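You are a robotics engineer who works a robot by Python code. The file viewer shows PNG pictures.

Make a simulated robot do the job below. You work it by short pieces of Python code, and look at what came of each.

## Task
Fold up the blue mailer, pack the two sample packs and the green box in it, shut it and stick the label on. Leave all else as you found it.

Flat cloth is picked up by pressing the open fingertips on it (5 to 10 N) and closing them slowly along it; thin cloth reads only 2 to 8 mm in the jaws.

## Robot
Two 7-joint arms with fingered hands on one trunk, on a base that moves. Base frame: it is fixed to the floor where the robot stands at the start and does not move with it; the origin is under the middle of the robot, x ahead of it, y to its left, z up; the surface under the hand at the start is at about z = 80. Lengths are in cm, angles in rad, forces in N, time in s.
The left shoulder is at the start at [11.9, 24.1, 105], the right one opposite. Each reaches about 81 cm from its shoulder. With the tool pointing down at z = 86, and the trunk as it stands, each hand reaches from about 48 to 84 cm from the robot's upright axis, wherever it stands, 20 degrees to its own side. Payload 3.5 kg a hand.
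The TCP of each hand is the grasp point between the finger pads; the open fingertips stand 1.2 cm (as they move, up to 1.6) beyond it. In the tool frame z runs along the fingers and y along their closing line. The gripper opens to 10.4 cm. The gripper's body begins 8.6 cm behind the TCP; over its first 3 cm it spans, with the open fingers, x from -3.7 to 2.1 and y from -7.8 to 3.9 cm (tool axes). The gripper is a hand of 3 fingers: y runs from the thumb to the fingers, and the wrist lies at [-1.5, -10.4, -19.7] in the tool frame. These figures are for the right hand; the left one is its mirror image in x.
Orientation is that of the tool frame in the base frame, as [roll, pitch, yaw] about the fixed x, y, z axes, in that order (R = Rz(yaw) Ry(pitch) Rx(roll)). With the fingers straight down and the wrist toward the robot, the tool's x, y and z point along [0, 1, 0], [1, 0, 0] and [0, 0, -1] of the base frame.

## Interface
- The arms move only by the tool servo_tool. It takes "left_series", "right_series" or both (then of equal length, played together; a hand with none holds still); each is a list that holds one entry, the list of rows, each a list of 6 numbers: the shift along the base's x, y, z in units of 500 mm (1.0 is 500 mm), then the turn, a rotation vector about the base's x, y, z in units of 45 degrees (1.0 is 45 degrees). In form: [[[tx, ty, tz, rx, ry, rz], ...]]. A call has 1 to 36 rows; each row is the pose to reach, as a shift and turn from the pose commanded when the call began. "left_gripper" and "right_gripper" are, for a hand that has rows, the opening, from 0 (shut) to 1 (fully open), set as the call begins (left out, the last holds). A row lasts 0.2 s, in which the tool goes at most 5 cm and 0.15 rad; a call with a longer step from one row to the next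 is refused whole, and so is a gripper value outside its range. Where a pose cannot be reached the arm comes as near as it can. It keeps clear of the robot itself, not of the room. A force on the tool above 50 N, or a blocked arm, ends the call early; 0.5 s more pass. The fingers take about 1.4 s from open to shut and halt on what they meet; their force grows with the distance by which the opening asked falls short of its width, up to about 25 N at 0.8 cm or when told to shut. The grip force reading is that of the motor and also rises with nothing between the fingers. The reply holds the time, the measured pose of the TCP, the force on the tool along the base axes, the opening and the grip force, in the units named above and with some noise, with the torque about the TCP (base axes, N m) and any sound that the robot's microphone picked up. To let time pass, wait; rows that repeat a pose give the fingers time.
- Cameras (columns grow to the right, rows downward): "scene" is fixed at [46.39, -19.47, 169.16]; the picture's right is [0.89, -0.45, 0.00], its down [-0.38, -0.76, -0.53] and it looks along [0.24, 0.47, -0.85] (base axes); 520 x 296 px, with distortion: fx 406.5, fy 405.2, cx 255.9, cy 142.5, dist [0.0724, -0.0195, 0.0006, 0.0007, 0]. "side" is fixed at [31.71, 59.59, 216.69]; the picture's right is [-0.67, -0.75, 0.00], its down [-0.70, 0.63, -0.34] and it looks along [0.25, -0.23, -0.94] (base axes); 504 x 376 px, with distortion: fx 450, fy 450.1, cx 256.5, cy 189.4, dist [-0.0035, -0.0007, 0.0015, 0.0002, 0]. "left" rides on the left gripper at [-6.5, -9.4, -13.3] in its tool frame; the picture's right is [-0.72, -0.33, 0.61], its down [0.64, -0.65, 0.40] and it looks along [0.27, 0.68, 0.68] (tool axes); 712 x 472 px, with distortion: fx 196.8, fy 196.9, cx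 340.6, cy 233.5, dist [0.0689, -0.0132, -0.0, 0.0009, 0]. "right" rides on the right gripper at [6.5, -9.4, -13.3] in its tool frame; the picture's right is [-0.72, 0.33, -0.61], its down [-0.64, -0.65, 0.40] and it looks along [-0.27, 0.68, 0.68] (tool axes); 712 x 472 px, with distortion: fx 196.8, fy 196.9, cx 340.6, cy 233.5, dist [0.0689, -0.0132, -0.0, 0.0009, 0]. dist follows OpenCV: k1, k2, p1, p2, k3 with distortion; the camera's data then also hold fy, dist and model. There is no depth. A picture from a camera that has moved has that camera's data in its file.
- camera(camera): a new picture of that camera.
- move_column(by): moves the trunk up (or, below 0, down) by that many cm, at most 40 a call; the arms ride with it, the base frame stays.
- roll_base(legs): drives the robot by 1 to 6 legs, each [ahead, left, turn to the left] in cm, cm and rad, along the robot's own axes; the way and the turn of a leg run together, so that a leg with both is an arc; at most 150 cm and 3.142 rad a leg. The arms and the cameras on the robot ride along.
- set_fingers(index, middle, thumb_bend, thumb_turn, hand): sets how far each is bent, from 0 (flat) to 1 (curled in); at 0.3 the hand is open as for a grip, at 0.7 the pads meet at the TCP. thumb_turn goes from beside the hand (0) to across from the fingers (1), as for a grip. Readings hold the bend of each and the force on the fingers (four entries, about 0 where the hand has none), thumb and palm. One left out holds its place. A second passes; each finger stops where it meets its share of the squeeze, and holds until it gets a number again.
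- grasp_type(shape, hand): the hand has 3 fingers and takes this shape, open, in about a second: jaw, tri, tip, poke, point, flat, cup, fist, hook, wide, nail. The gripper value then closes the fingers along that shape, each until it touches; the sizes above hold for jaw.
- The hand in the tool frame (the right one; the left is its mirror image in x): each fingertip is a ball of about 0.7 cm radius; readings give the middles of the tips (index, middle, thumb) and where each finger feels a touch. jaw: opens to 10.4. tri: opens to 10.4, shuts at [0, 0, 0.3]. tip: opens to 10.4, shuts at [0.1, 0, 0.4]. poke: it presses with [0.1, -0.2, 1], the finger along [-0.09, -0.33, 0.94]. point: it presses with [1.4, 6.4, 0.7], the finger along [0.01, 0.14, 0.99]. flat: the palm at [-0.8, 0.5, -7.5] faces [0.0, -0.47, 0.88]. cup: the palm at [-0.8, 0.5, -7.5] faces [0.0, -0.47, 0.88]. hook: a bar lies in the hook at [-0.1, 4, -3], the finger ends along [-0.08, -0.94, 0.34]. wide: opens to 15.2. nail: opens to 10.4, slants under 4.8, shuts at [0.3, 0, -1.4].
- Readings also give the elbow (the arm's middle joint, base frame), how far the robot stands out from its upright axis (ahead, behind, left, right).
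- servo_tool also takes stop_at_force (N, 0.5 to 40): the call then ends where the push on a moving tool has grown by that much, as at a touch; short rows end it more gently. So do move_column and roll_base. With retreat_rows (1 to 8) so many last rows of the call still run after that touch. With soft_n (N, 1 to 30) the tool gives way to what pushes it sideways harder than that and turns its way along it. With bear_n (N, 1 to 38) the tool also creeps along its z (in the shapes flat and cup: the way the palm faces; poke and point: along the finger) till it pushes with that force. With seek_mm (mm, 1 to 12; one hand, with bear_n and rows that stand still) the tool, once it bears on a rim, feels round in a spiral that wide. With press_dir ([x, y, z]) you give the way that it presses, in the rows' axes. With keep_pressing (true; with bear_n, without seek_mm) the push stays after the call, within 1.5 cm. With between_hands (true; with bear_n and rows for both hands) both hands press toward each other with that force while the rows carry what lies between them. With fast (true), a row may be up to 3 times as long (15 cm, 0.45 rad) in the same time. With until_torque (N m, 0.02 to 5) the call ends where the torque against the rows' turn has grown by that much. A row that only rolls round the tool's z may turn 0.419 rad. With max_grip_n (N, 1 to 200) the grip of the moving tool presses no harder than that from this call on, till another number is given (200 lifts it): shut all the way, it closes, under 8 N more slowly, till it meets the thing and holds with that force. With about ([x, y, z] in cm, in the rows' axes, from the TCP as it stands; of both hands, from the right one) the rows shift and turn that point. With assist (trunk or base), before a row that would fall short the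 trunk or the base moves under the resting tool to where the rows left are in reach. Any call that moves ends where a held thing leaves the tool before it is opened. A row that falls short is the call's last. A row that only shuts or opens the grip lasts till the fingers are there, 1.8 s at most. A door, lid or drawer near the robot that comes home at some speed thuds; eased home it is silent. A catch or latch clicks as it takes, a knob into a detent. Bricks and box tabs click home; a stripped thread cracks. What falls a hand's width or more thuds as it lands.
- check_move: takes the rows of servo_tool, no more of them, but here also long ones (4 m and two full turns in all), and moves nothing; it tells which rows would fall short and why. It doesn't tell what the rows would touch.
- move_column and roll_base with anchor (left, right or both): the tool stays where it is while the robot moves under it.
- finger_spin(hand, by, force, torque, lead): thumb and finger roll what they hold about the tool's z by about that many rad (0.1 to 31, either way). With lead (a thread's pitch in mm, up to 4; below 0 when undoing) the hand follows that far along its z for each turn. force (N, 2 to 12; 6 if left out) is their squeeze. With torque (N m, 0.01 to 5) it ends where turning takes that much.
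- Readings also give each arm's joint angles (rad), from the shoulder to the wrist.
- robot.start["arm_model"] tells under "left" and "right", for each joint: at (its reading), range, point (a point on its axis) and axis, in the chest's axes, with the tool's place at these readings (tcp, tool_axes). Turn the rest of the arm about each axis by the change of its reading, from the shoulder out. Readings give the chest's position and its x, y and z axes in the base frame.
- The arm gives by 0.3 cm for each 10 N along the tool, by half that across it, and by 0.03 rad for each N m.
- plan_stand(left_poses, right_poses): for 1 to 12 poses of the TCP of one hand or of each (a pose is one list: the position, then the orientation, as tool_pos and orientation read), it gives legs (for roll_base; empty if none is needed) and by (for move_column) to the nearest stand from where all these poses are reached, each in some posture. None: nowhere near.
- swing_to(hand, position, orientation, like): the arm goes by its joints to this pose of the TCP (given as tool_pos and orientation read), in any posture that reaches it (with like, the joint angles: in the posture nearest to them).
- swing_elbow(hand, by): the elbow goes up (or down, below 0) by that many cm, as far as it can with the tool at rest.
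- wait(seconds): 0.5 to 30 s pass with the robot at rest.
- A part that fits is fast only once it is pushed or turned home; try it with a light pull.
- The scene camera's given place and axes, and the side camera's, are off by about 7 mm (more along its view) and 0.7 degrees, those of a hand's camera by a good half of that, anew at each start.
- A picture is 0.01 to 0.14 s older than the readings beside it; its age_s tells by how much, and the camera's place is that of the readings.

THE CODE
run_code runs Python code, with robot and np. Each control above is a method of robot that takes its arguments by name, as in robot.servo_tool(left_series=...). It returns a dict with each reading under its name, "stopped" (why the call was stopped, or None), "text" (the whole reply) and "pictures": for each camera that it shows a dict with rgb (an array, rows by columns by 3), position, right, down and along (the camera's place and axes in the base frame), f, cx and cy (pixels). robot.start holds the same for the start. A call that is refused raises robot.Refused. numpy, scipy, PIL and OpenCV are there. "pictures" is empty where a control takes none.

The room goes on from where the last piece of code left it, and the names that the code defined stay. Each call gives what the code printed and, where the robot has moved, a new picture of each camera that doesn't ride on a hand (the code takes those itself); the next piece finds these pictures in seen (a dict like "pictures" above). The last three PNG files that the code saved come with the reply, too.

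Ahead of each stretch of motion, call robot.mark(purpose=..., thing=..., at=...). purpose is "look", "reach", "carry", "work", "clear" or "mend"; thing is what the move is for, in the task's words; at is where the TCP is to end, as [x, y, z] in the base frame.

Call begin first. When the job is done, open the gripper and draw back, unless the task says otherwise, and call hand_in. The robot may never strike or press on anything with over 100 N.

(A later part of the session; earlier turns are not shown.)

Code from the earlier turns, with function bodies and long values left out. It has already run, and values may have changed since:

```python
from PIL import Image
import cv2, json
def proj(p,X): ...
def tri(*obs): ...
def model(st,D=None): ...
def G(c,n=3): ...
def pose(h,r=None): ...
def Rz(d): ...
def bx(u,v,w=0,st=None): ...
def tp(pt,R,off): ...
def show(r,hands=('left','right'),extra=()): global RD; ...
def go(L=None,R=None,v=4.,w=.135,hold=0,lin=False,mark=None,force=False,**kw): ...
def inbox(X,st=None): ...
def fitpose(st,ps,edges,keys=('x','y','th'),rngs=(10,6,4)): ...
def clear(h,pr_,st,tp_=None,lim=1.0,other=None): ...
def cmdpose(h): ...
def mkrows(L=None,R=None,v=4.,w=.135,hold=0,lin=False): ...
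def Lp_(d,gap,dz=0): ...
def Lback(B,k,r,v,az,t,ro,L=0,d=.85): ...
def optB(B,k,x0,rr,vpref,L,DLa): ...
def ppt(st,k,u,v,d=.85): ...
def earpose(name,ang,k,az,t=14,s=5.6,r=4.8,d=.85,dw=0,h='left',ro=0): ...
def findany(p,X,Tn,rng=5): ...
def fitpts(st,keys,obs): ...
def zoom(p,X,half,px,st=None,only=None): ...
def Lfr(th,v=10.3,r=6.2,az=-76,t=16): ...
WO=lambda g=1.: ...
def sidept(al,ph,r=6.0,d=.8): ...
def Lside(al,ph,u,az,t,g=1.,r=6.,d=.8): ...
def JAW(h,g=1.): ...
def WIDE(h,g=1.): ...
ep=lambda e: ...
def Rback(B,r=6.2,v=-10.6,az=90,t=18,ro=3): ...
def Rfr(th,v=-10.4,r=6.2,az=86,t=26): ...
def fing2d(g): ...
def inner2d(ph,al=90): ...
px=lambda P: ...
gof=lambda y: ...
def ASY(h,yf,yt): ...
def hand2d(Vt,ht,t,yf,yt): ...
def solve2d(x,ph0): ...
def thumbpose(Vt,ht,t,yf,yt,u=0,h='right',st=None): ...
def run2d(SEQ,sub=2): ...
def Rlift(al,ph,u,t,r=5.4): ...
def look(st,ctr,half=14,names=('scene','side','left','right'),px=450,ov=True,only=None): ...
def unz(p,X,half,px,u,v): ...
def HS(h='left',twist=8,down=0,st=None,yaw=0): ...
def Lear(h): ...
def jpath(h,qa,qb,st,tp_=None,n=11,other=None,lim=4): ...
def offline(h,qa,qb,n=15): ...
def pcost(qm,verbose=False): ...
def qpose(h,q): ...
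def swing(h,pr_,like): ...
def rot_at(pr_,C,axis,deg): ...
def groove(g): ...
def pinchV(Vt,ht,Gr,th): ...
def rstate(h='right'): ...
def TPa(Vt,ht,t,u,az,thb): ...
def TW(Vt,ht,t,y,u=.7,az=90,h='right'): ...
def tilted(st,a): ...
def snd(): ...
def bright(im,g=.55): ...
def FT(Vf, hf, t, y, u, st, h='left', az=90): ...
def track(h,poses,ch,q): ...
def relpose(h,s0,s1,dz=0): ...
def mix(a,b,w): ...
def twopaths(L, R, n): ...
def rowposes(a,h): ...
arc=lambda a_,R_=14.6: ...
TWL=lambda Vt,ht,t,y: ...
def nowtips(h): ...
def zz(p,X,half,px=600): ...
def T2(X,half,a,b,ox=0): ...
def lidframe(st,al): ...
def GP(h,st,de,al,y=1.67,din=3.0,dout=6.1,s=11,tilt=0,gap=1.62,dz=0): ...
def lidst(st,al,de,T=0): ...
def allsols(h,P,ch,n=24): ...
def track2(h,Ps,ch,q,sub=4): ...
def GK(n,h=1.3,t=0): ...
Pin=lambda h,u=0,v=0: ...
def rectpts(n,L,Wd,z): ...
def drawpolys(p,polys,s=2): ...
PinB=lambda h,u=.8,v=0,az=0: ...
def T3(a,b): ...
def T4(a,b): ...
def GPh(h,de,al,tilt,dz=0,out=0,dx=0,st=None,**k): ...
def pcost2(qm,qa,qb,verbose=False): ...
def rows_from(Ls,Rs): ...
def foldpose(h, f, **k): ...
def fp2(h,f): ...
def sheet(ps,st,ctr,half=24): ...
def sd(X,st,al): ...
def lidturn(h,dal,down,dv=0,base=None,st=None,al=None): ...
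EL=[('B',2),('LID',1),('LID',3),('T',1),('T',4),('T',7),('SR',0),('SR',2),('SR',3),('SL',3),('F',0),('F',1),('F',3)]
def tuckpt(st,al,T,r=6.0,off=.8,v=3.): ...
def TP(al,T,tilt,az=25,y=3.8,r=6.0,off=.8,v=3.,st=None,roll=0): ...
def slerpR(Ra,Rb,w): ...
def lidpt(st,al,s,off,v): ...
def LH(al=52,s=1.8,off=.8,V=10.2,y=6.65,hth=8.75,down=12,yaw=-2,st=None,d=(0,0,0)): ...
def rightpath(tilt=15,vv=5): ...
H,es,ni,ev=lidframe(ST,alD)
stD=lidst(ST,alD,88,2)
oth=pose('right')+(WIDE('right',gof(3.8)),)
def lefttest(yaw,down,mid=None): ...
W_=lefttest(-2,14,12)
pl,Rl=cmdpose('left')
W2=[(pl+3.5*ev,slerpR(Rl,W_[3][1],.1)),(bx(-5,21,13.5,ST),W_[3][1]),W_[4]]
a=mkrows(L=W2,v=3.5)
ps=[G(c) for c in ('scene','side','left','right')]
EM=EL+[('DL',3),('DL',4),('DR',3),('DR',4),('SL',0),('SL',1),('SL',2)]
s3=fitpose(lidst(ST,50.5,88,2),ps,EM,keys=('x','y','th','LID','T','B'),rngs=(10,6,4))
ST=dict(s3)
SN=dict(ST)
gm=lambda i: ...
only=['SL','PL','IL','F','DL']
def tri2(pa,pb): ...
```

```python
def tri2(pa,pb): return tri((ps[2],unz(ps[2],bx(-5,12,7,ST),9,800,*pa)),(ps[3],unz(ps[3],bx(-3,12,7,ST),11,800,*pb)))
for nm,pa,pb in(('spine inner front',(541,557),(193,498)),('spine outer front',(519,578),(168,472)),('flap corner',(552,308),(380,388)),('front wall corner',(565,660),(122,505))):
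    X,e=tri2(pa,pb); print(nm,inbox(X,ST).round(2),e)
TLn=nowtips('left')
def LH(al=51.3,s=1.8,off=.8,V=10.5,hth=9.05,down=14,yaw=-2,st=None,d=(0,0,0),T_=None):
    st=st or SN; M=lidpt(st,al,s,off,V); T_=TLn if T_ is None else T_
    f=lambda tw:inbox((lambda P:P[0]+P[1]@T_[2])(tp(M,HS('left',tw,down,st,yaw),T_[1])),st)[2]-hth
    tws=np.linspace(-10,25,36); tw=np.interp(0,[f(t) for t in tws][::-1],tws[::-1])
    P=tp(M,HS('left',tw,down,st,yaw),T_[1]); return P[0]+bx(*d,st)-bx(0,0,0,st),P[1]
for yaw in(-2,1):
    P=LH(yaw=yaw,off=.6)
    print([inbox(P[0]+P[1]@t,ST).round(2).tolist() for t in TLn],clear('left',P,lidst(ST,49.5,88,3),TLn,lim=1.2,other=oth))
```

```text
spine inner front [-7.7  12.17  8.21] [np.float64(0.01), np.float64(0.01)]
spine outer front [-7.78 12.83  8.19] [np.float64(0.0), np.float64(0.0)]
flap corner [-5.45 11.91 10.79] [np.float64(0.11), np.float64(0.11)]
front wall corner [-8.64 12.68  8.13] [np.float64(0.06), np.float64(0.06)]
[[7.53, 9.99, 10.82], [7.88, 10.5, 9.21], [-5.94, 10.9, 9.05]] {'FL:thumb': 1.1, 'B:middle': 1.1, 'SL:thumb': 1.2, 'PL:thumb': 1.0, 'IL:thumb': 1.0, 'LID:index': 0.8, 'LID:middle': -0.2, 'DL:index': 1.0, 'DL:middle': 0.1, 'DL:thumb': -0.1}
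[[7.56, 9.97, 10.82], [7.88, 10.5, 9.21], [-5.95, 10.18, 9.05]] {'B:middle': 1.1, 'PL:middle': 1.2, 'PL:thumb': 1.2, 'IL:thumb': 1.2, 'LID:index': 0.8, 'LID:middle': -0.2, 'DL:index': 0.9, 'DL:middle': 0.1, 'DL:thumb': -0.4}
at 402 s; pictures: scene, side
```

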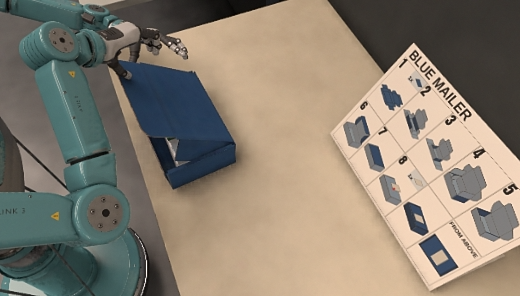

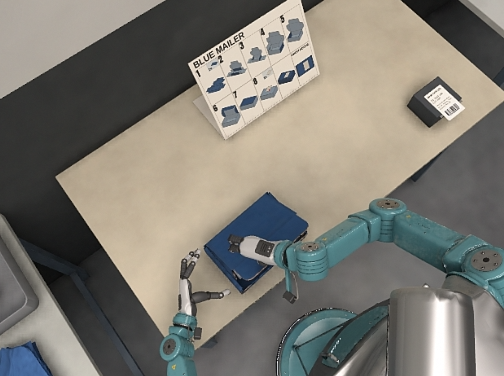

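```python
kw=dict(al=51.,hth=9.15,yaw=-2)
Lw=[LH(off=1.6,d=(0,2.6,.15),**kw),LH(off=1.4,d=(0,.5,0),**kw),LH(off=1.0,**kw),LH(off=.55,**kw)]
a=mkrows(L=Lw,v=1.0,hold=1)
for Q in rowposes(a,'left'): print([inbox(Q[0]+Q[1]@t,ST).round(1).tolist() for t in TLn[1:]],clear('left',Q,lidst(ST,49.5,88,3),TLn,lim=.6))
r=go(L=Lw,v=1.0,hold=1,mark=('reach','left side of the mailer, to steady it'))
rstate('left')
ps=[G(c) for c in ('scene','side','left','right')]
s3=fitpose(ST,ps,EM,keys=('x','y','th','LID','T','B'),rngs=(10,6,4))
print('alpha',s3['LID']+s3['B']-90)
sheet(ps,s3,bx(-2,5,10,ST),18)
```

```text
[[8.0, 15.0, 10.7], [-5.8, 15.6, 10.1]] {}
[[8.3, 14.4, 10.5], [-5.5, 14.9, 9.7]] {}
[[8.5, 13.7, 10.3], [-5.3, 14.1, 9.4]] {}
[[8.5, 12.9, 10.1], [-5.3, 13.3, 9.3]] {}
[[8.5, 12.1, 10.0], [-5.3, 12.5, 9.2]] {'DL:thumb': 0.5}
[[8.4, 11.3, 9.9], [-5.4, 11.7, 9.2]] {'DL:thumb': 0.0}
[[8.2, 10.5, 9.6], [-5.6, 10.9, 9.1]] {'LID:middle': 0.3, 'DL:thumb': -0.4}
[[7.9, 10.5, 9.2], [-6.0, 10.9, 9.2]] {'LID:middle': -0.3, 'DL:middle': 0.1, 'DL:thumb': -0.2}
[[7.9, 10.5, 9.2], [-6.0, 10.9, 9.2]] {'LID:middle': -0.3, 'DL:middle': 0.1, 'DL:thumb': -0.2}
t=403.9 stopped=None
 left p=[56.15, 49.79, 89.81] F=[1.0, -0.2, 0.5] T=[0.01, -0.11, 0.01] open=11.99 ff=[0.0, 1.8, 0.0, 0.1, 0.0, 0.0] q=[ 0.45  0.64 -0.87  1.33 -0.36  0.46  2.36]
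  left_touch: [None, [1.37, 6.54, -0.05], None]
  right_touch: [None, None, [0.45, -4.29, 1.24]]
  left joints allow a turn about the tool's z of: [0.873, -1.047]
tips [[7.59, 10.11, 10.87], [8.04, 10.49, 9.41], [-5.87, 10.9, 9.15]] touch [None, [7.62, 10.48, 8.98], None] tilt 5.1
n [66, 39, 47, 56] med 0.84 {'x': 55.25, 'y': 39.51, 'z': 80.1, 'th': -0.05, 'F': 86.5, 'B': 85.93, 'LID': 52.96, 'DL': 88, 'BL': 90, 'FL': 90, 'SL': 90, 'PL': 90, 'IL': 90, 'BR': 90, 'FR': 90, 'SR': 90, 'PR': 90, 'IR': 90, 'DR': 88, 'T': 8.35}
alpha 48.890000000000015
at 404 s; pictures: scene, side, a.png
```

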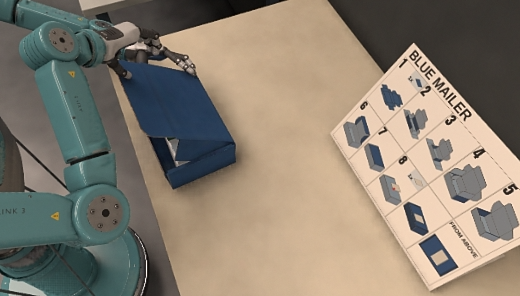

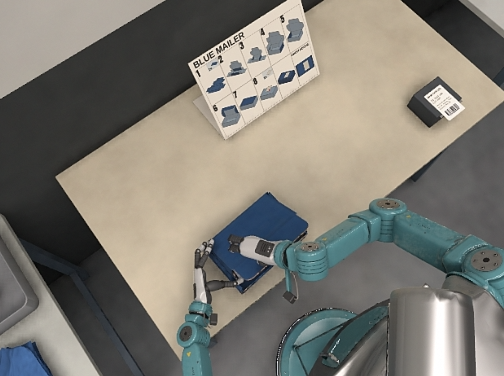

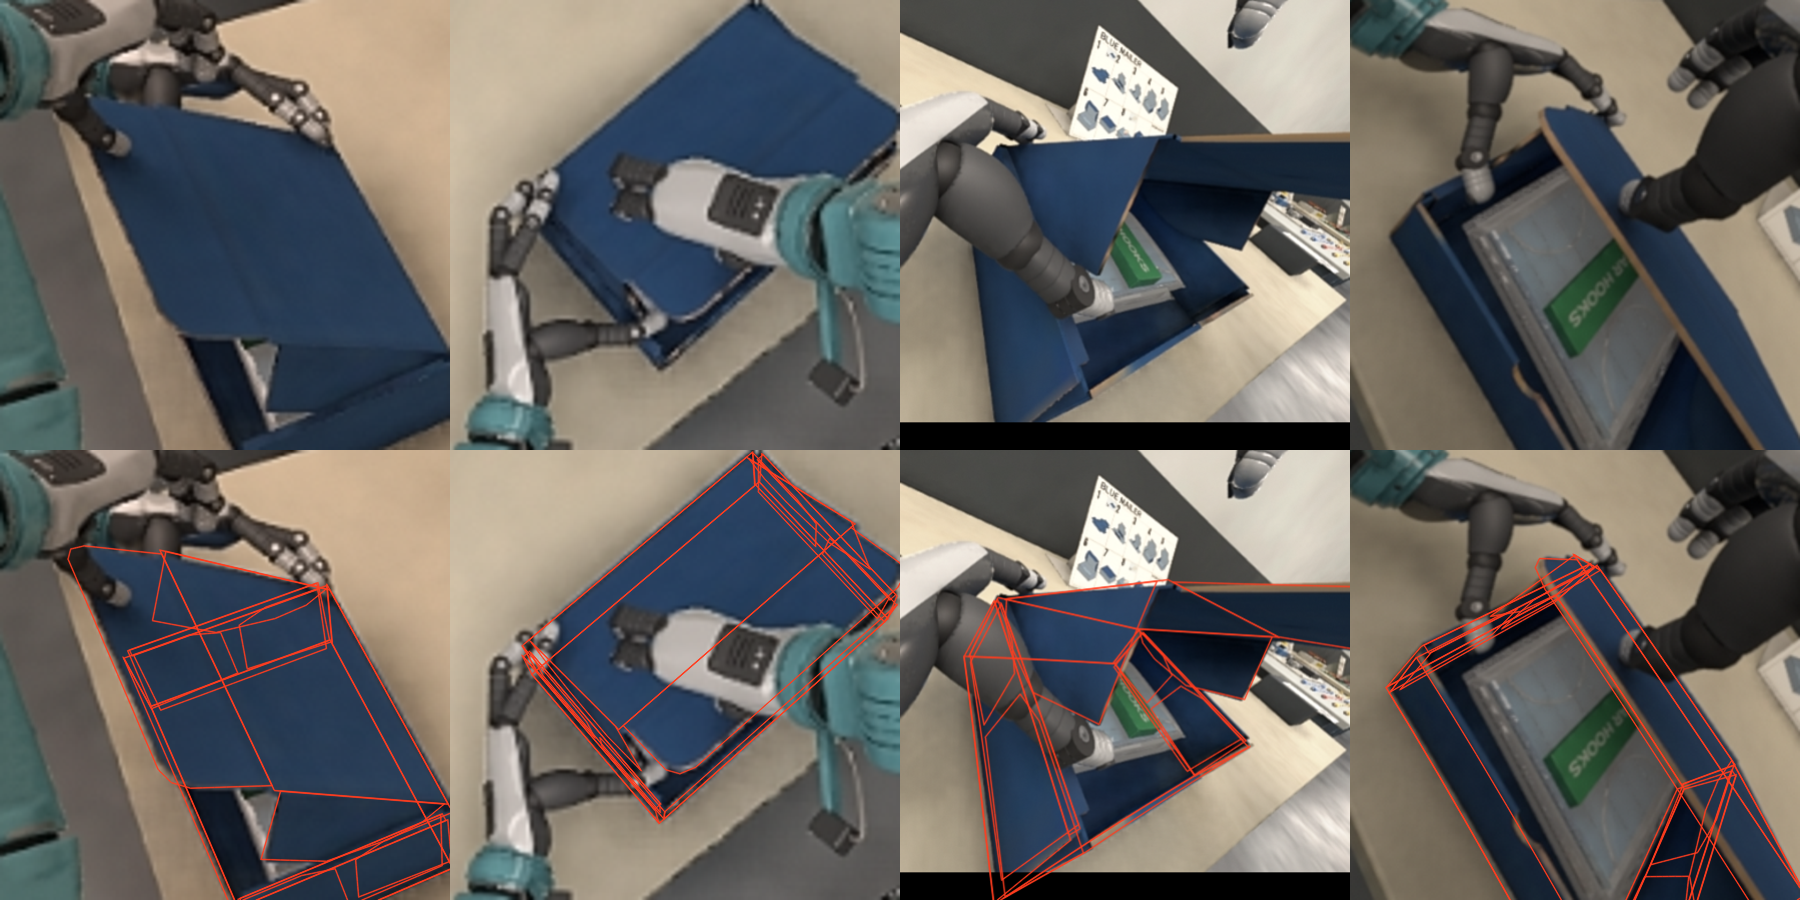

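```python
ST=dict(s3,B=85.5); SN=dict(ST)
p,R=pose('right'); print(inbox(p+R@nowtips('right')[2],ST).round(2),inbox(tuckpt(SN,49.5,6,5.9,.85,5),ST).round(2))
Ts=np.array([8,16,25,34,43,52,61.])
PR=[TP(np.interp(T,[0,16,61],[50,51.3,52]),T,np.interp(T,[0,34,60,85,103],[15,20,26,31,34]),r=np.interp(T,[0,60],[5.8,5.5]),off=.8,v=5) for T in Ts]
print([inbox(P[0]+P[1]@WIDE('right',gof(3.8))[2],ST).round(1).tolist() for P in PR])
a=rows_from(None,PR)
t=robot.check_move(**a)['text']; print(t); assert 'short' not in t
robot.mark(purpose='work',thing='fold the tuck flap of the mailer',at=[float(x) for x in TP(53,103,34,v=5)[0].round(1)])
r=show(robot.servo_tool(**a))
rstate('left'); rstate('right')
ps=[G(c) for c in ('scene','side','left','right')]
s3=fitpose(lidst(ST,52,88,59),ps,EM,keys=('x','y','th','LID','T','B'),rngs=(14,10,6,4))
print('alpha',s3['LID']+s3['B']-90)
sheet(ps,s3,bx(-2,3,10,ST),20)
```

```text
[-7.35  4.98 21.9 ] [-7.68  5.   22.01]
[[-8.0, 5.0, 21.4], [-8.6, 5.0, 20.5], [-9.0, 5.0, 19.7], [-9.2, 5.0, 18.8], [-9.3, 5.0, 17.8], [-9.3, 5.0, 16.9], [-9.1, 5.0, 16.0]]
right 7 rows, max step 1.0 cm 0.036 rad
every row is in reach
right fingertips at the last pose, as now bent (base frame): [[52.2, 48.0, 99.3], [52.9, 46.4, 99.4], [46.2, 44.5, 96.1]]
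t=405.8 stopped=None
 left p=[56.14, 49.79, 89.69] F=[0.2, 1.1, -4.7] T=[-0.11, -0.61, -0.11] open=11.91 ff=[0.0, 3.2, 0.0, 0.1, 6.8, 0.1] q=[ 0.44  0.63 -0.85  1.32 -0.36  0.48  2.33]
 right p=[49.17, 45.85, 98.23] F=[-0.4, -1.6, 5.9] T=[-0.13, 0.13, 0.02] open=6.22 ff=[0.1, 0.1, 0.1, 0.0, 5.6, 0.0] q=[ 0.67  0.26 -1.24  2.08 -0.21 -1.32  0.96]
  left_touch: [None, [1.44, 6.53, -0.08], [-0.4, -6.41, -1.45]]
  right_touch: [None, None, [-0.63, -4.15, 1.12]]
  right joints allow a turn about the tool's z of: [0.873, -4.712]
tips [[7.53, 10.05, 10.96], [7.9, 10.56, 9.33], [-6.06, 10.93, 8.82]] touch [None, [7.53, 10.51, 8.9], [-5.53, 11.78, 9.65]] tilt 6.0
tips [[-3.1, 8.42, 19.39], [-2.4, 6.92, 19.45], [-9.02, 4.83, 16.16]] touch [None, None, [-8.75, 4.38, 15.31]] tilt 25.9
n [59, 60, 38, 25] med 0.95 {'x': 55.1, 'y': 39.34, 'z': 80.1, 'th': -0.93, 'F': 86.5, 'B': 85.5, 'LID': 55.68, 'DL': 88, 'BL': 90, 'FL': 90, 'SL': 90, 'PL': 90, 'IL': 90, 'BR': 90, 'FR': 90, 'SR': 90, 'PR': 90, 'IR': 90, 'DR': 88, 'T': 59.9}
alpha 51.18000000000001
at 406 s; pictures: scene, side, a.png
```

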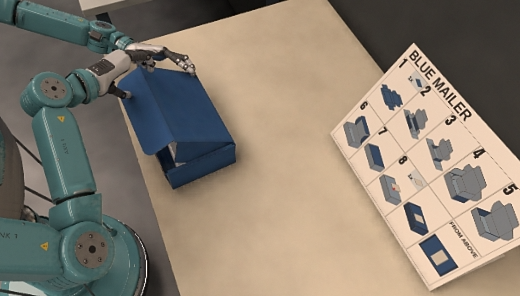

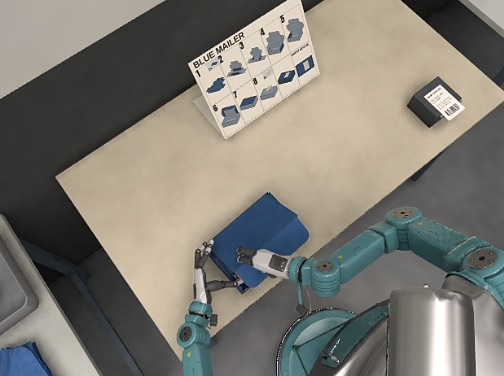

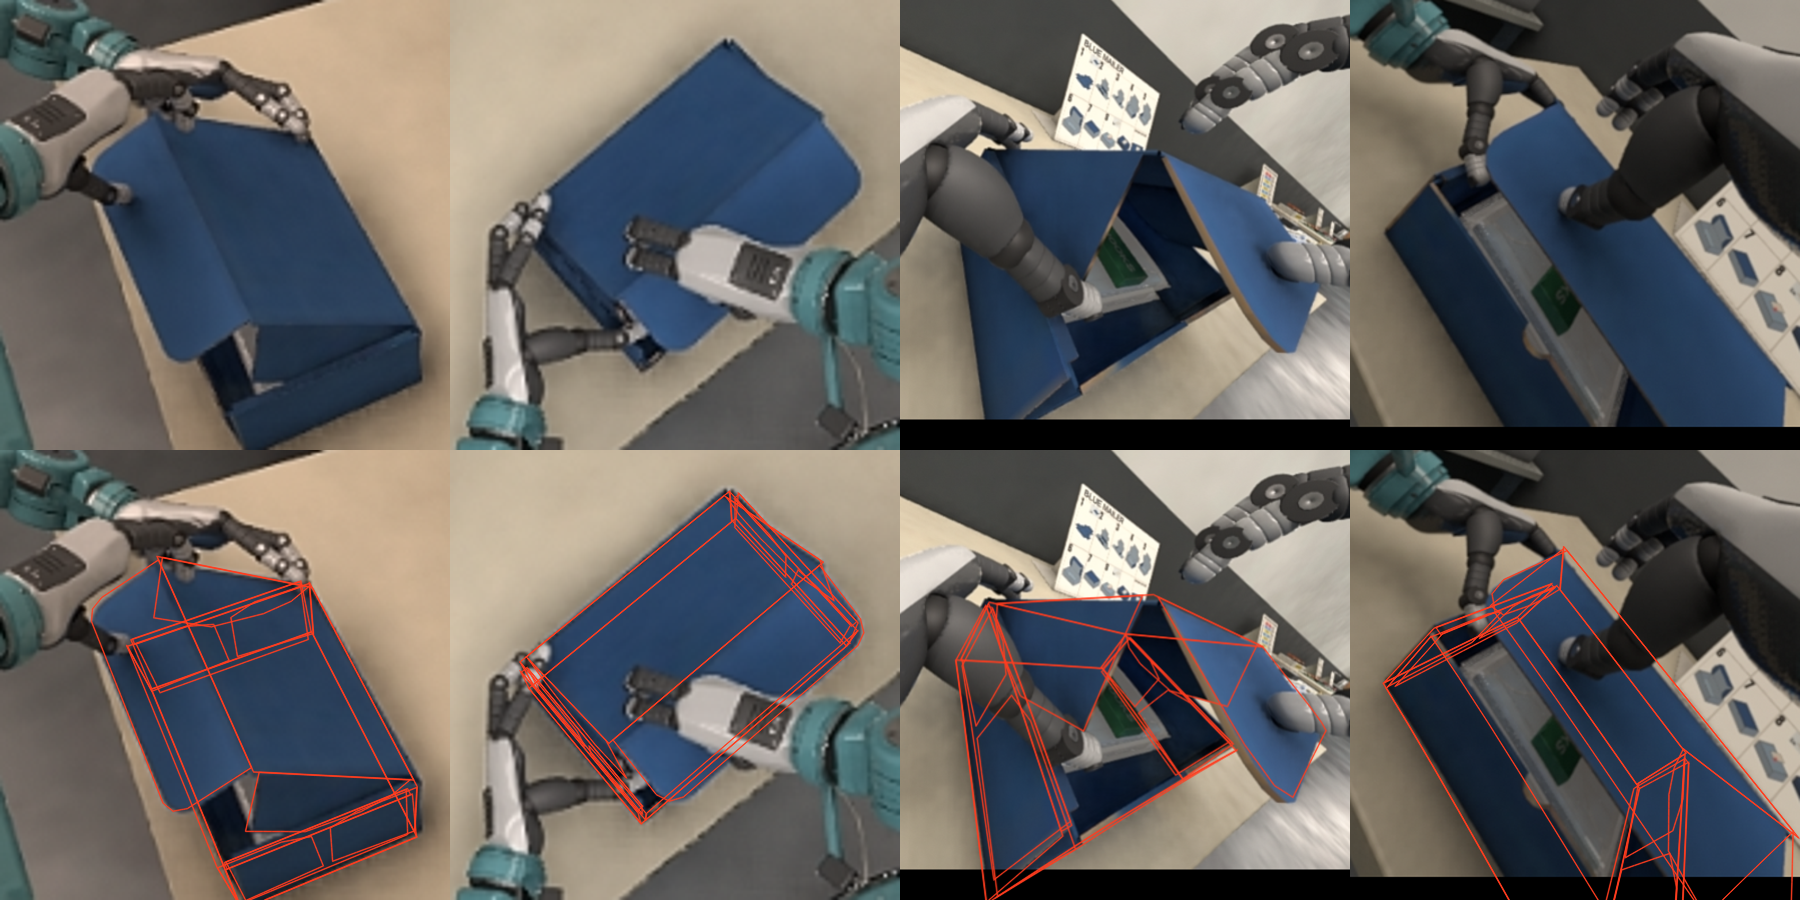

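```python
ST=dict(s3); SN=dict(ST)
p,R=cmdpose('right'); print(inbox(p+R@WIDE('right',gof(3.8))[2],ST).round(2),inbox(tuckpt(SN,51.8,61,5.5,.8,5),ST).round(2))
Ts=np.array([67,75,83,91,98,104.])
PR=[TP(51.8,T,np.interp(T,[0,34,60,85,103],[15,20,26,31,34]),r=np.interp(T,[61,70,104],[5.5,5.1,4.75]),off=.8,v=5.1) for T in Ts]
for P,T in zip(PR,Ts): print(inbox(P[0]+P[1]@WIDE('right',gof(3.8))[2],ST).round(1),clear('right',P,lidst(ST,51.8,88,T),WIDE('right',gof(3.8)),lim=1.2,other=pose('left')))
a=rows_from(None,PR)
t=robot.check_move(**a)['text']; print(t); assert 'short' not in t
r=show(robot.servo_tool(**a))
rstate('left'); rstate('right')
ps=[G(c) for c in ('scene','side','left','right')]
s3=fitpose(lidst(ST,51.8,88,101),ps,EM,keys=('x','y','th','LID','T','B'),rngs=(14,10,6,4))
print('alpha',s3['LID']+s3['B']-90)
sheet(ps,s3,bx(-2,3,10,ST),20)
```

```text
[-9.09  5.   16.06] [-9.09  5.   16.08]
[-8.7  5.1 15.7] {'LID:index': 1.1, 'T:index': 1.1, 'T:thumb': -0.0}
[-8.2  5.1 15.1] {'LID:index': 1.0, 'T:index': 1.1, 'T:thumb': -0.0}
[-7.8  5.1 14.5] {'LID:index': 1.0, 'T:index': 1.1, 'T:thumb': -0.0}
[-7.3  5.1 14.1] {'LID:index': 1.0, 'T:thumb': -0.0}
[-6.8  5.1 13.7] {'LID:index': 1.0, 'T:thumb': -0.0}
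[-6.4  5.1 13.5] {'LID:index': 1.2, 'T:thumb': -0.0}
right 6 rows, max step 0.6 cm 0.028 rad
every row is in reach
right fingertips at the last pose, as now bent (base frame): [[54.5, 47.7, 97.7], [55.1, 46.2, 97.7], [48.8, 44.6, 93.6]]
t=407.7 stopped=None
 left p=[56.23, 49.79, 89.81] F=[1.5, -0.6, 2.7] T=[-0.01, -0.25, -0.06] open=11.90 ff=[0.1, 3.6, 0.0, 0.0, 0.5, 0.0] q=[ 0.45  0.64 -0.86  1.33 -0.36  0.47  2.35]
 right p=[51.64, 45.85, 96.09] F=[-3.6, -0.3, 3.1] T=[-0.07, 0.15, -0.05] open=6.40 ff=[0.0, 0.0, 0.2, 0.0, 3.7, 0.0] q=[ 0.62  0.29 -1.27  1.97 -0.43 -1.12  1.1 ]
  left_touch: [None, [1.51, 6.47, -0.11], [-0.86, -6.32, -1.52]]
  right_touch: [None, None, [-0.55, -4.13, 1.0]]
  right joints allow a turn about the tool's z of: [0.873, -5.934]
tips [[7.63, 10.33, 11.01], [7.97, 10.86, 9.38], [-5.95, 10.91, 9.47]] touch [None, [7.54, 10.85, 8.89], [-5.43, 11.82, 10.31]] tilt 5.4
tips [[-0.75, 8.44, 17.72], [-0.07, 6.92, 17.78], [-6.45, 5.17, 13.52]] touch [None, None, [-5.95, 4.75, 12.87]] tilt 33.7
n [70, 60, 22, 28] med 0.66 {'x': 55.2, 'y': 39.58, 'z': 80.1, 'th': 1.27, 'F': 86.5, 'B': 84.53, 'LID': 55.79, 'DL': 88, 'BL': 90, 'FL': 90, 'SL': 90, 'PL': 90, 'IL': 90, 'BR': 90, 'FR': 90, 'SR': 90, 'PR': 90, 'IR': 90, 'DR': 88, 'T': 85.89}
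alpha 50.31999999999999
at 408 s; pictures: scene, side, a.png
```

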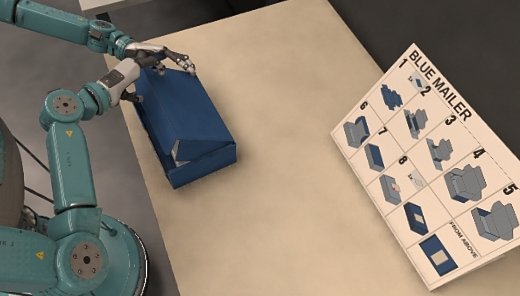

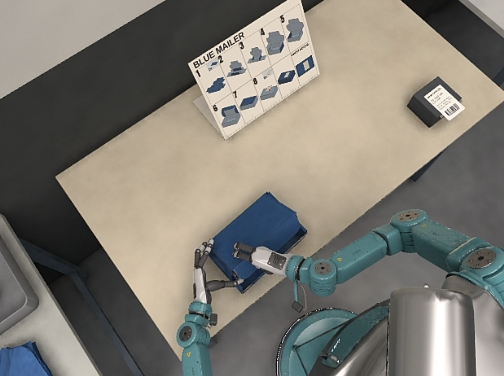

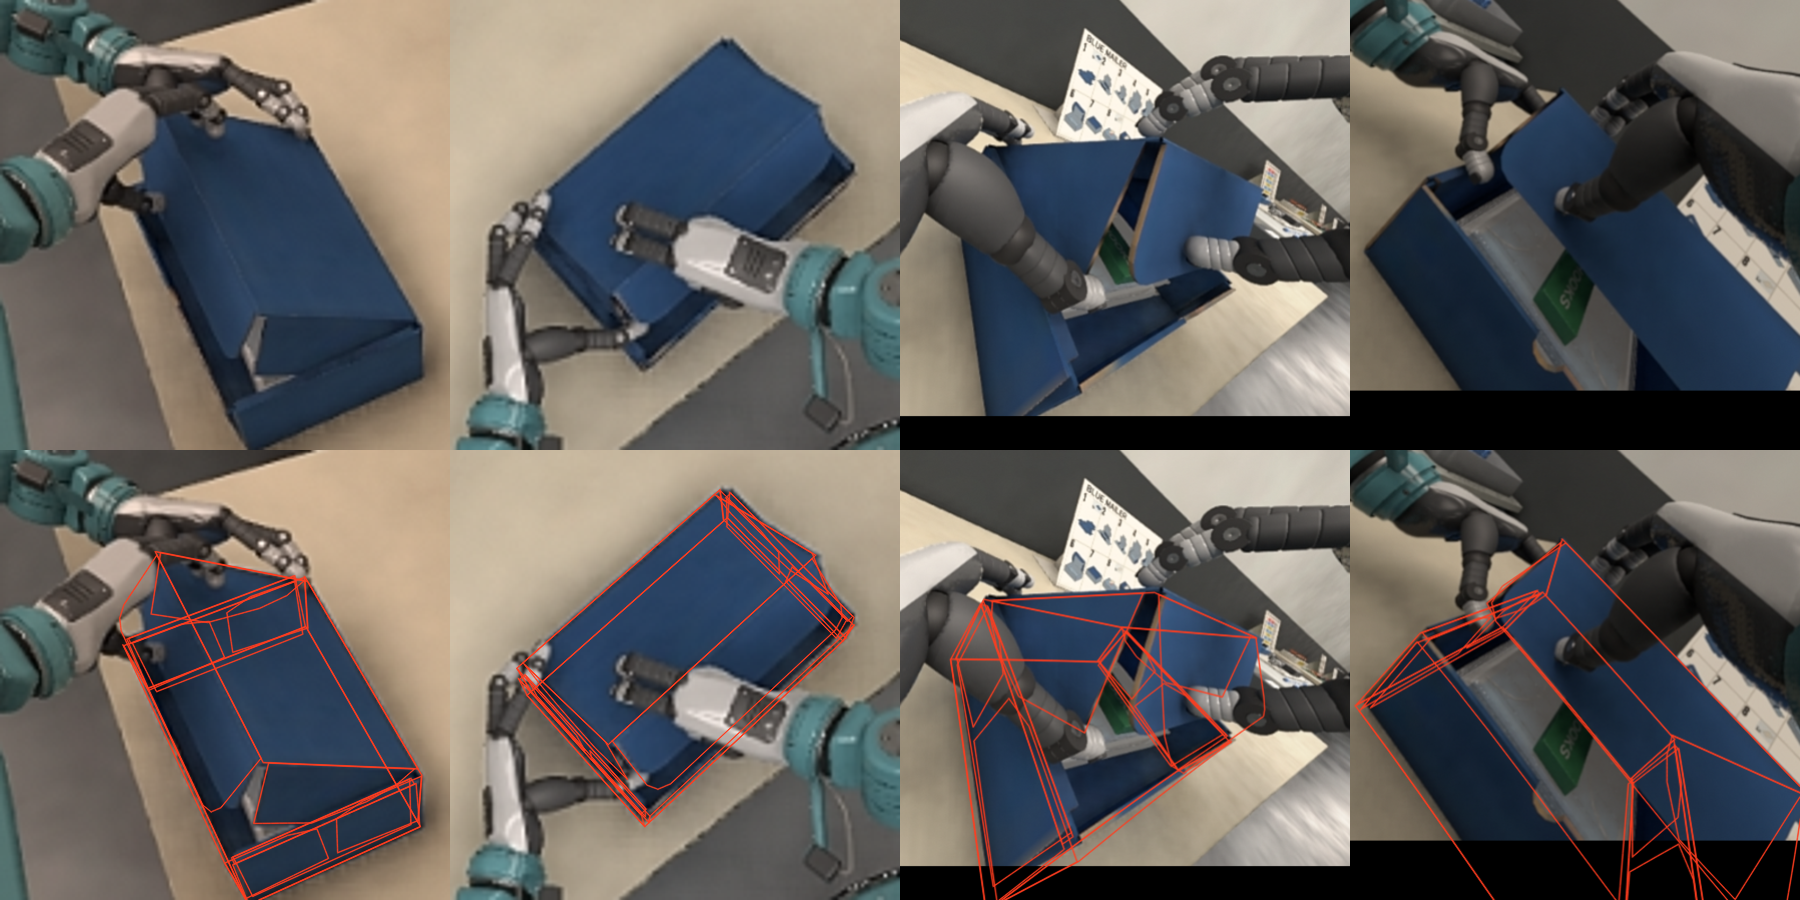

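```python
ST=dict(s3,T=97)
def ovl(p,X,half,px,polys,cols):
    im=gm(zoom(p,X,half,px)).copy(); uv0=proj(p,X)[0]; hw=max(int(half*p['f']/np.linalg.norm(X-p['position'])),4); s=px/(2*hw)
    for Q,c in zip(polys,cols):
        Z=np.vstack([np.linspace(Q[i],Q[(i+1)%len(Q)],12) for i in range(len(Q))]); uv=(proj(p,Z)-[int(uv0[0])-hw,int(uv0[1])-hw]+.5)*s-.5
        cv2.polylines(im,[np.round(uv*8).astype(np.int32)],False,c,1,cv2.LINE_AA,3)
    return im
cols=[(255,0,0),(0,255,0),(255,255,0),(255,0,255)]
polys=[model(dict(ST,T=T))[0]['T'] for T in(90,97,104)]+[model(ST)[0]['F']]
Image.fromarray(np.vstack([np.hstack([ovl(ps[0],bx(-5,-6,11,ST),12,800,polys,cols),ovl(ps[1],bx(-6,0,11,ST),16,800,polys,cols)]),np.hstack([ovl(ps[2],bx(-6,8,12,ST),11,800,polys,cols),ovl(ps[3],bx(-6,5,11,ST),14,800,polys,cols)])])).save('a.png')
```

```text
at 408 s; pictures: a.png
```

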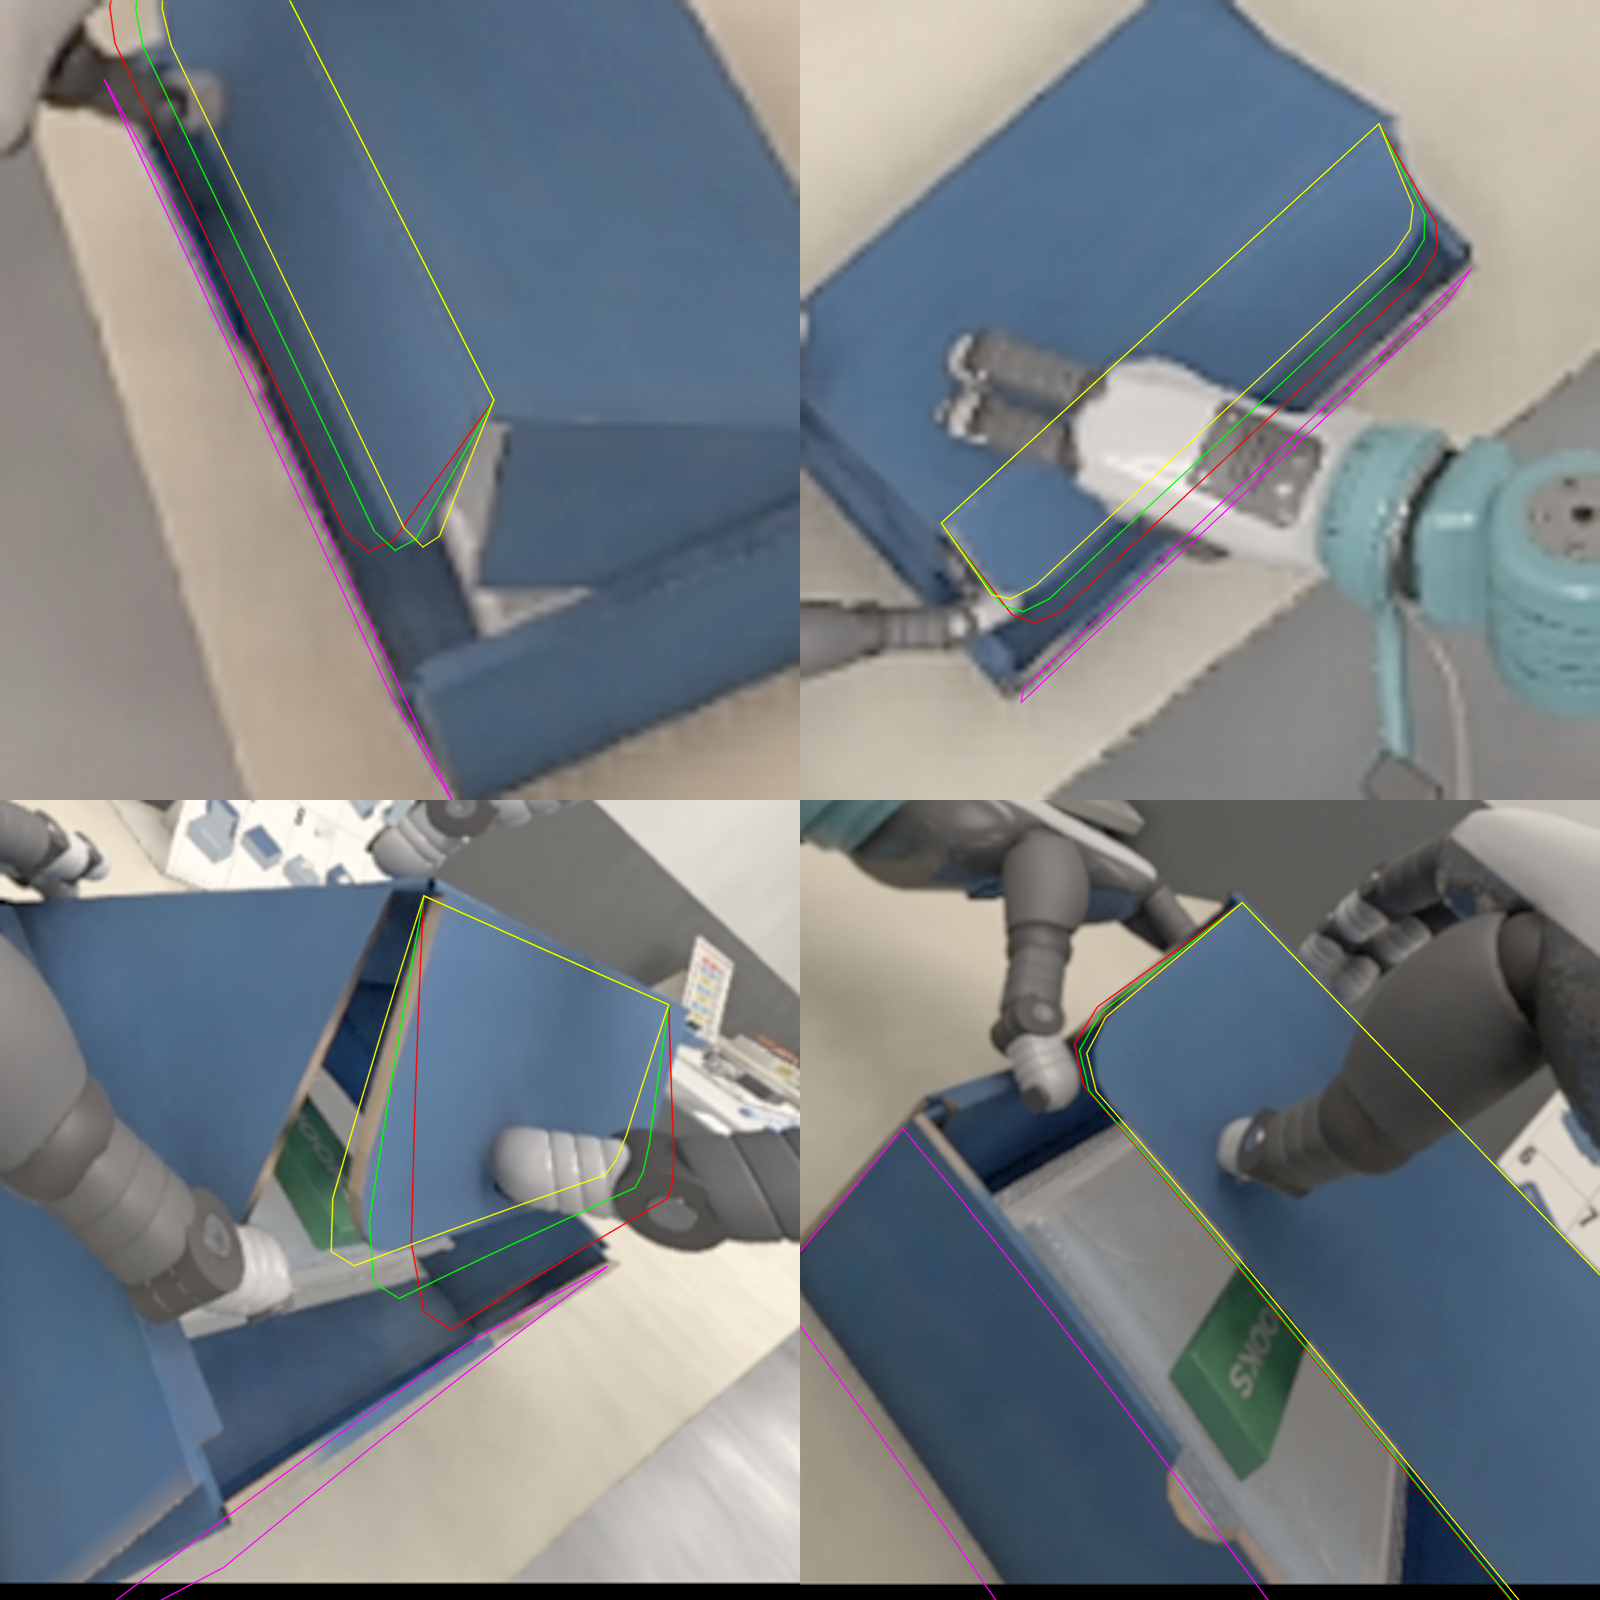

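```python
ST=dict(s3,T=103); alE=ST['LID']+ST['B']-90; H,es,ni,ev=lidframe(ST,alE)
pr0,Rr0=cmdpose('right'); pl0,Rl0=cmdpose('left')
th0=pr0+Rr0@WIDE('right',gof(3.8))[2]; sd0=sd(th0,ST,alE); print('thumb s,d',sd0)
TW2=WIDE('right',gof(3.25))
def Rstage1(al,off=.55):
    H,es,ni,ev=lidframe(ST,al); dd=-(Rr0@(TW2[0]-TW2[2]))@ni; d=dd-off
    s=sd0[0]+(sd0[1]-d)*np.tan(np.radians(13))
    return tp(H+s*es+d*ni+sd0[2]*ev,Rr0,TW2[2])
M0=pl0+Rl0@TLn[1]; sdm=sd(M0,ST,alE); print('left middle',sdm)
def Lstage1(al,yaw):
    H,es,ni,ev=lidframe(ST,al); M=H+sdm[0]*es+sdm[1]*ni+sdm[2]*ev
    return tp(M,Rz(yaw)@Rl0,TLn[1])
als=[alE,alE,alE+.3,52.5,55.5,58.5,61.5,64.5,66.5]; yws=[-4,-8.5,-11.5,-12,-12,-12,-12,-12,-12]
PR=[Rstage1(al) for al in als]; PL=[Lstage1(al,y) for al,y in zip(als,yws)]
PR[0]=((PR[0][0]+pr0)/2,Rr0)
for al,A,B in zip(als,PR,PL):
    print(round(al,1),'Rthumb',inbox(A[0]+A[1]@TW2[2],ST).round(1),sd(A[0]+A[1]@TW2[2],ST,al),'Lthumb',inbox(B[0]+B[1]@TLn[2],ST).round(1),{k:v for k,v in clear('right',A,lidst(ST,al,88,103),TW2,lim=1.3,other=B+(TLn,)).items()})
a=rows_from(PL,PR)
t=robot.check_move(**a)['text']; print(t); assert 'short' not in t
```

```text
thumb s,d [15.44  5.24  5.07]
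left middle [ 1.64 -0.58 10.32]
50.3 Rthumb [-6.1  5.2 13.6] [15.37  5.02  5.16] Lthumb [-5.7 11.9  9. ] {'LID:index': 0.1, 'LID:middle': 0.5, 'T:index': 1.2, 'T:thumb': -0.3}
50.3 Rthumb [-6.3  5.1 13.4] [15.42  5.31  5.07] Lthumb [-5.5 13.   9. ] {'LID:index': -0.2, 'LID:middle': 0.2, 'T:index': 0.9, 'T:thumb': -0.1}
50.6 Rthumb [-6.3  5.1 13.3] [15.43  5.3   5.07] Lthumb [-5.4 13.7  9. ] {'LID:index': -0.2, 'LID:middle': 0.2, 'T:index': 0.9, 'T:thumb': -0.1}
52.5 Rthumb [-6.5  5.1 12.8] [15.44  5.25  5.07] Lthumb [-5.4 13.8  9. ] {'LID:index': -0.2, 'LID:middle': 0.2, 'T:index': 1.1, 'T:thumb': -0.1}
55.5 Rthumb [-6.7  5.1 12.1] [15.46  5.15  5.07] Lthumb [-5.5 13.8  8.9] {'LID:index': -0.2, 'LID:middle': 0.1, 'T:thumb': -0.1}
58.5 Rthumb [-6.9  5.1 11.4] [15.49  5.04  5.07] Lthumb [-5.5 13.8  8.9] {'LID:index': -0.2, 'LID:middle': 0.1, 'T:thumb': -0.1}
61.5 Rthumb [-7.   5.1 10.7] [15.51  4.92  5.07] Lthumb [-5.6 13.8  8.8] {'LID:index': -0.2, 'LID:middle': 0.1, 'T:thumb': -0.1}
64.5 Rthumb [-7.1  5.1 10. ] [15.55  4.77  5.07] Lthumb [-5.7 13.8  8.8] {'LID:index': -0.2, 'LID:middle': 0.0, 'T:thumb': -0.1}
66.5 Rthumb [-7.2  5.1  9.5] [15.57  4.67  5.07] Lthumb [-5.7 13.8  8.7] {'LID:index': -0.2, 'LID:middle': 0.0, 'T:thumb': -0.1}
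left 9 rows, max step 0.5 cm 0.079 rad
right 9 rows, max step 0.8 cm 0.000 rad
every row is in reach
left fingertips at the last pose, as now bent (base frame): [[62.3, 49.5, 90.6], [62.7, 50.0, 89.0], [49.2, 53.1, 89.3]]
right fingertips at the last pose, as now bent (base frame): [[53.1, 47.5, 93.5], [53.8, 46.0, 93.5], [47.4, 44.3, 89.2]]
at 408 s; pictures: scene, side
```

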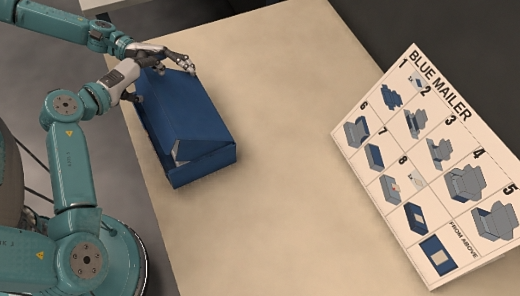

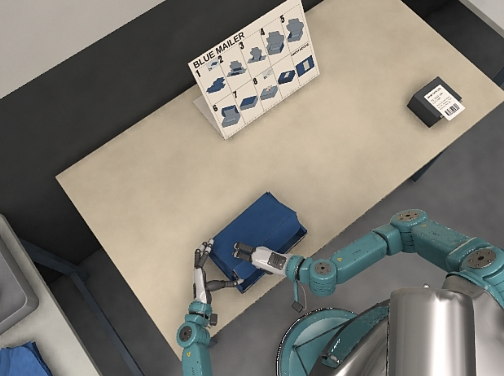

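```python
robot.mark(purpose='work',thing='shut the lid of the mailer with its tuck flap inside',at=[float(x) for x in PR[-1][0].round(1)])
r=show(robot.servo_tool(**a,right_gripper=gof(3.25)))
rstate('left'); rstate('right'); snd()
ps=[G(c) for c in ('scene','side','left','right')]
stp=lidst(ST,66,88,103)
sheet(ps,stp,bx(-3,3,9,ST),18)
```

```text
t=410.2 stopped=None
 left p=[55.74, 51.16, 89.43] F=[2.7, -0.2, 4.0] T=[-0.03, -0.3, 0.04] open=11.87 ff=[0.0, 4.0, 0.0, 0.0, 0.1, 0.0] q=[ 0.62  0.62 -0.98  1.08 -0.39  0.78  2.41]
 right p=[50.1, 45.58, 91.82] F=[-3.0, 0.3, 2.3] T=[0.01, 0.08, -0.03] open=4.39 ff=[0.9, 0.1, 0.0, 0.1, 3.7, 0.0] q=[ 0.55  0.31 -1.32  1.9  -0.56 -1.04  1.2 ]
  left_touch: [None, [1.47, 6.7, 0.0], None]
  right_touch: [[0.68, 2.25, 0.74], None, [-0.04, -2.91, 0.72]]
  left joints allow a turn about the tool's z of: [0.524, -0.524]
  right joints allow a turn about the tool's z of: [0.873, -5.934]
tips [[7.12, 9.83, 10.57], [7.69, 10.24, 8.96], [-5.76, 13.69, 8.75]] touch [None, [7.46, 10.17, 8.51], None] tilt 5.1
tips [[-2.9, 7.62, 12.93], [-2.21, 6.01, 12.83], [-7.42, 5.23, 9.64]] touch [[-3.11, 7.61, 12.36], None, [-6.82, 5.31, 9.5]] tilt 33.8
sound: []
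at 410 s; pictures: scene, side, a.png
```

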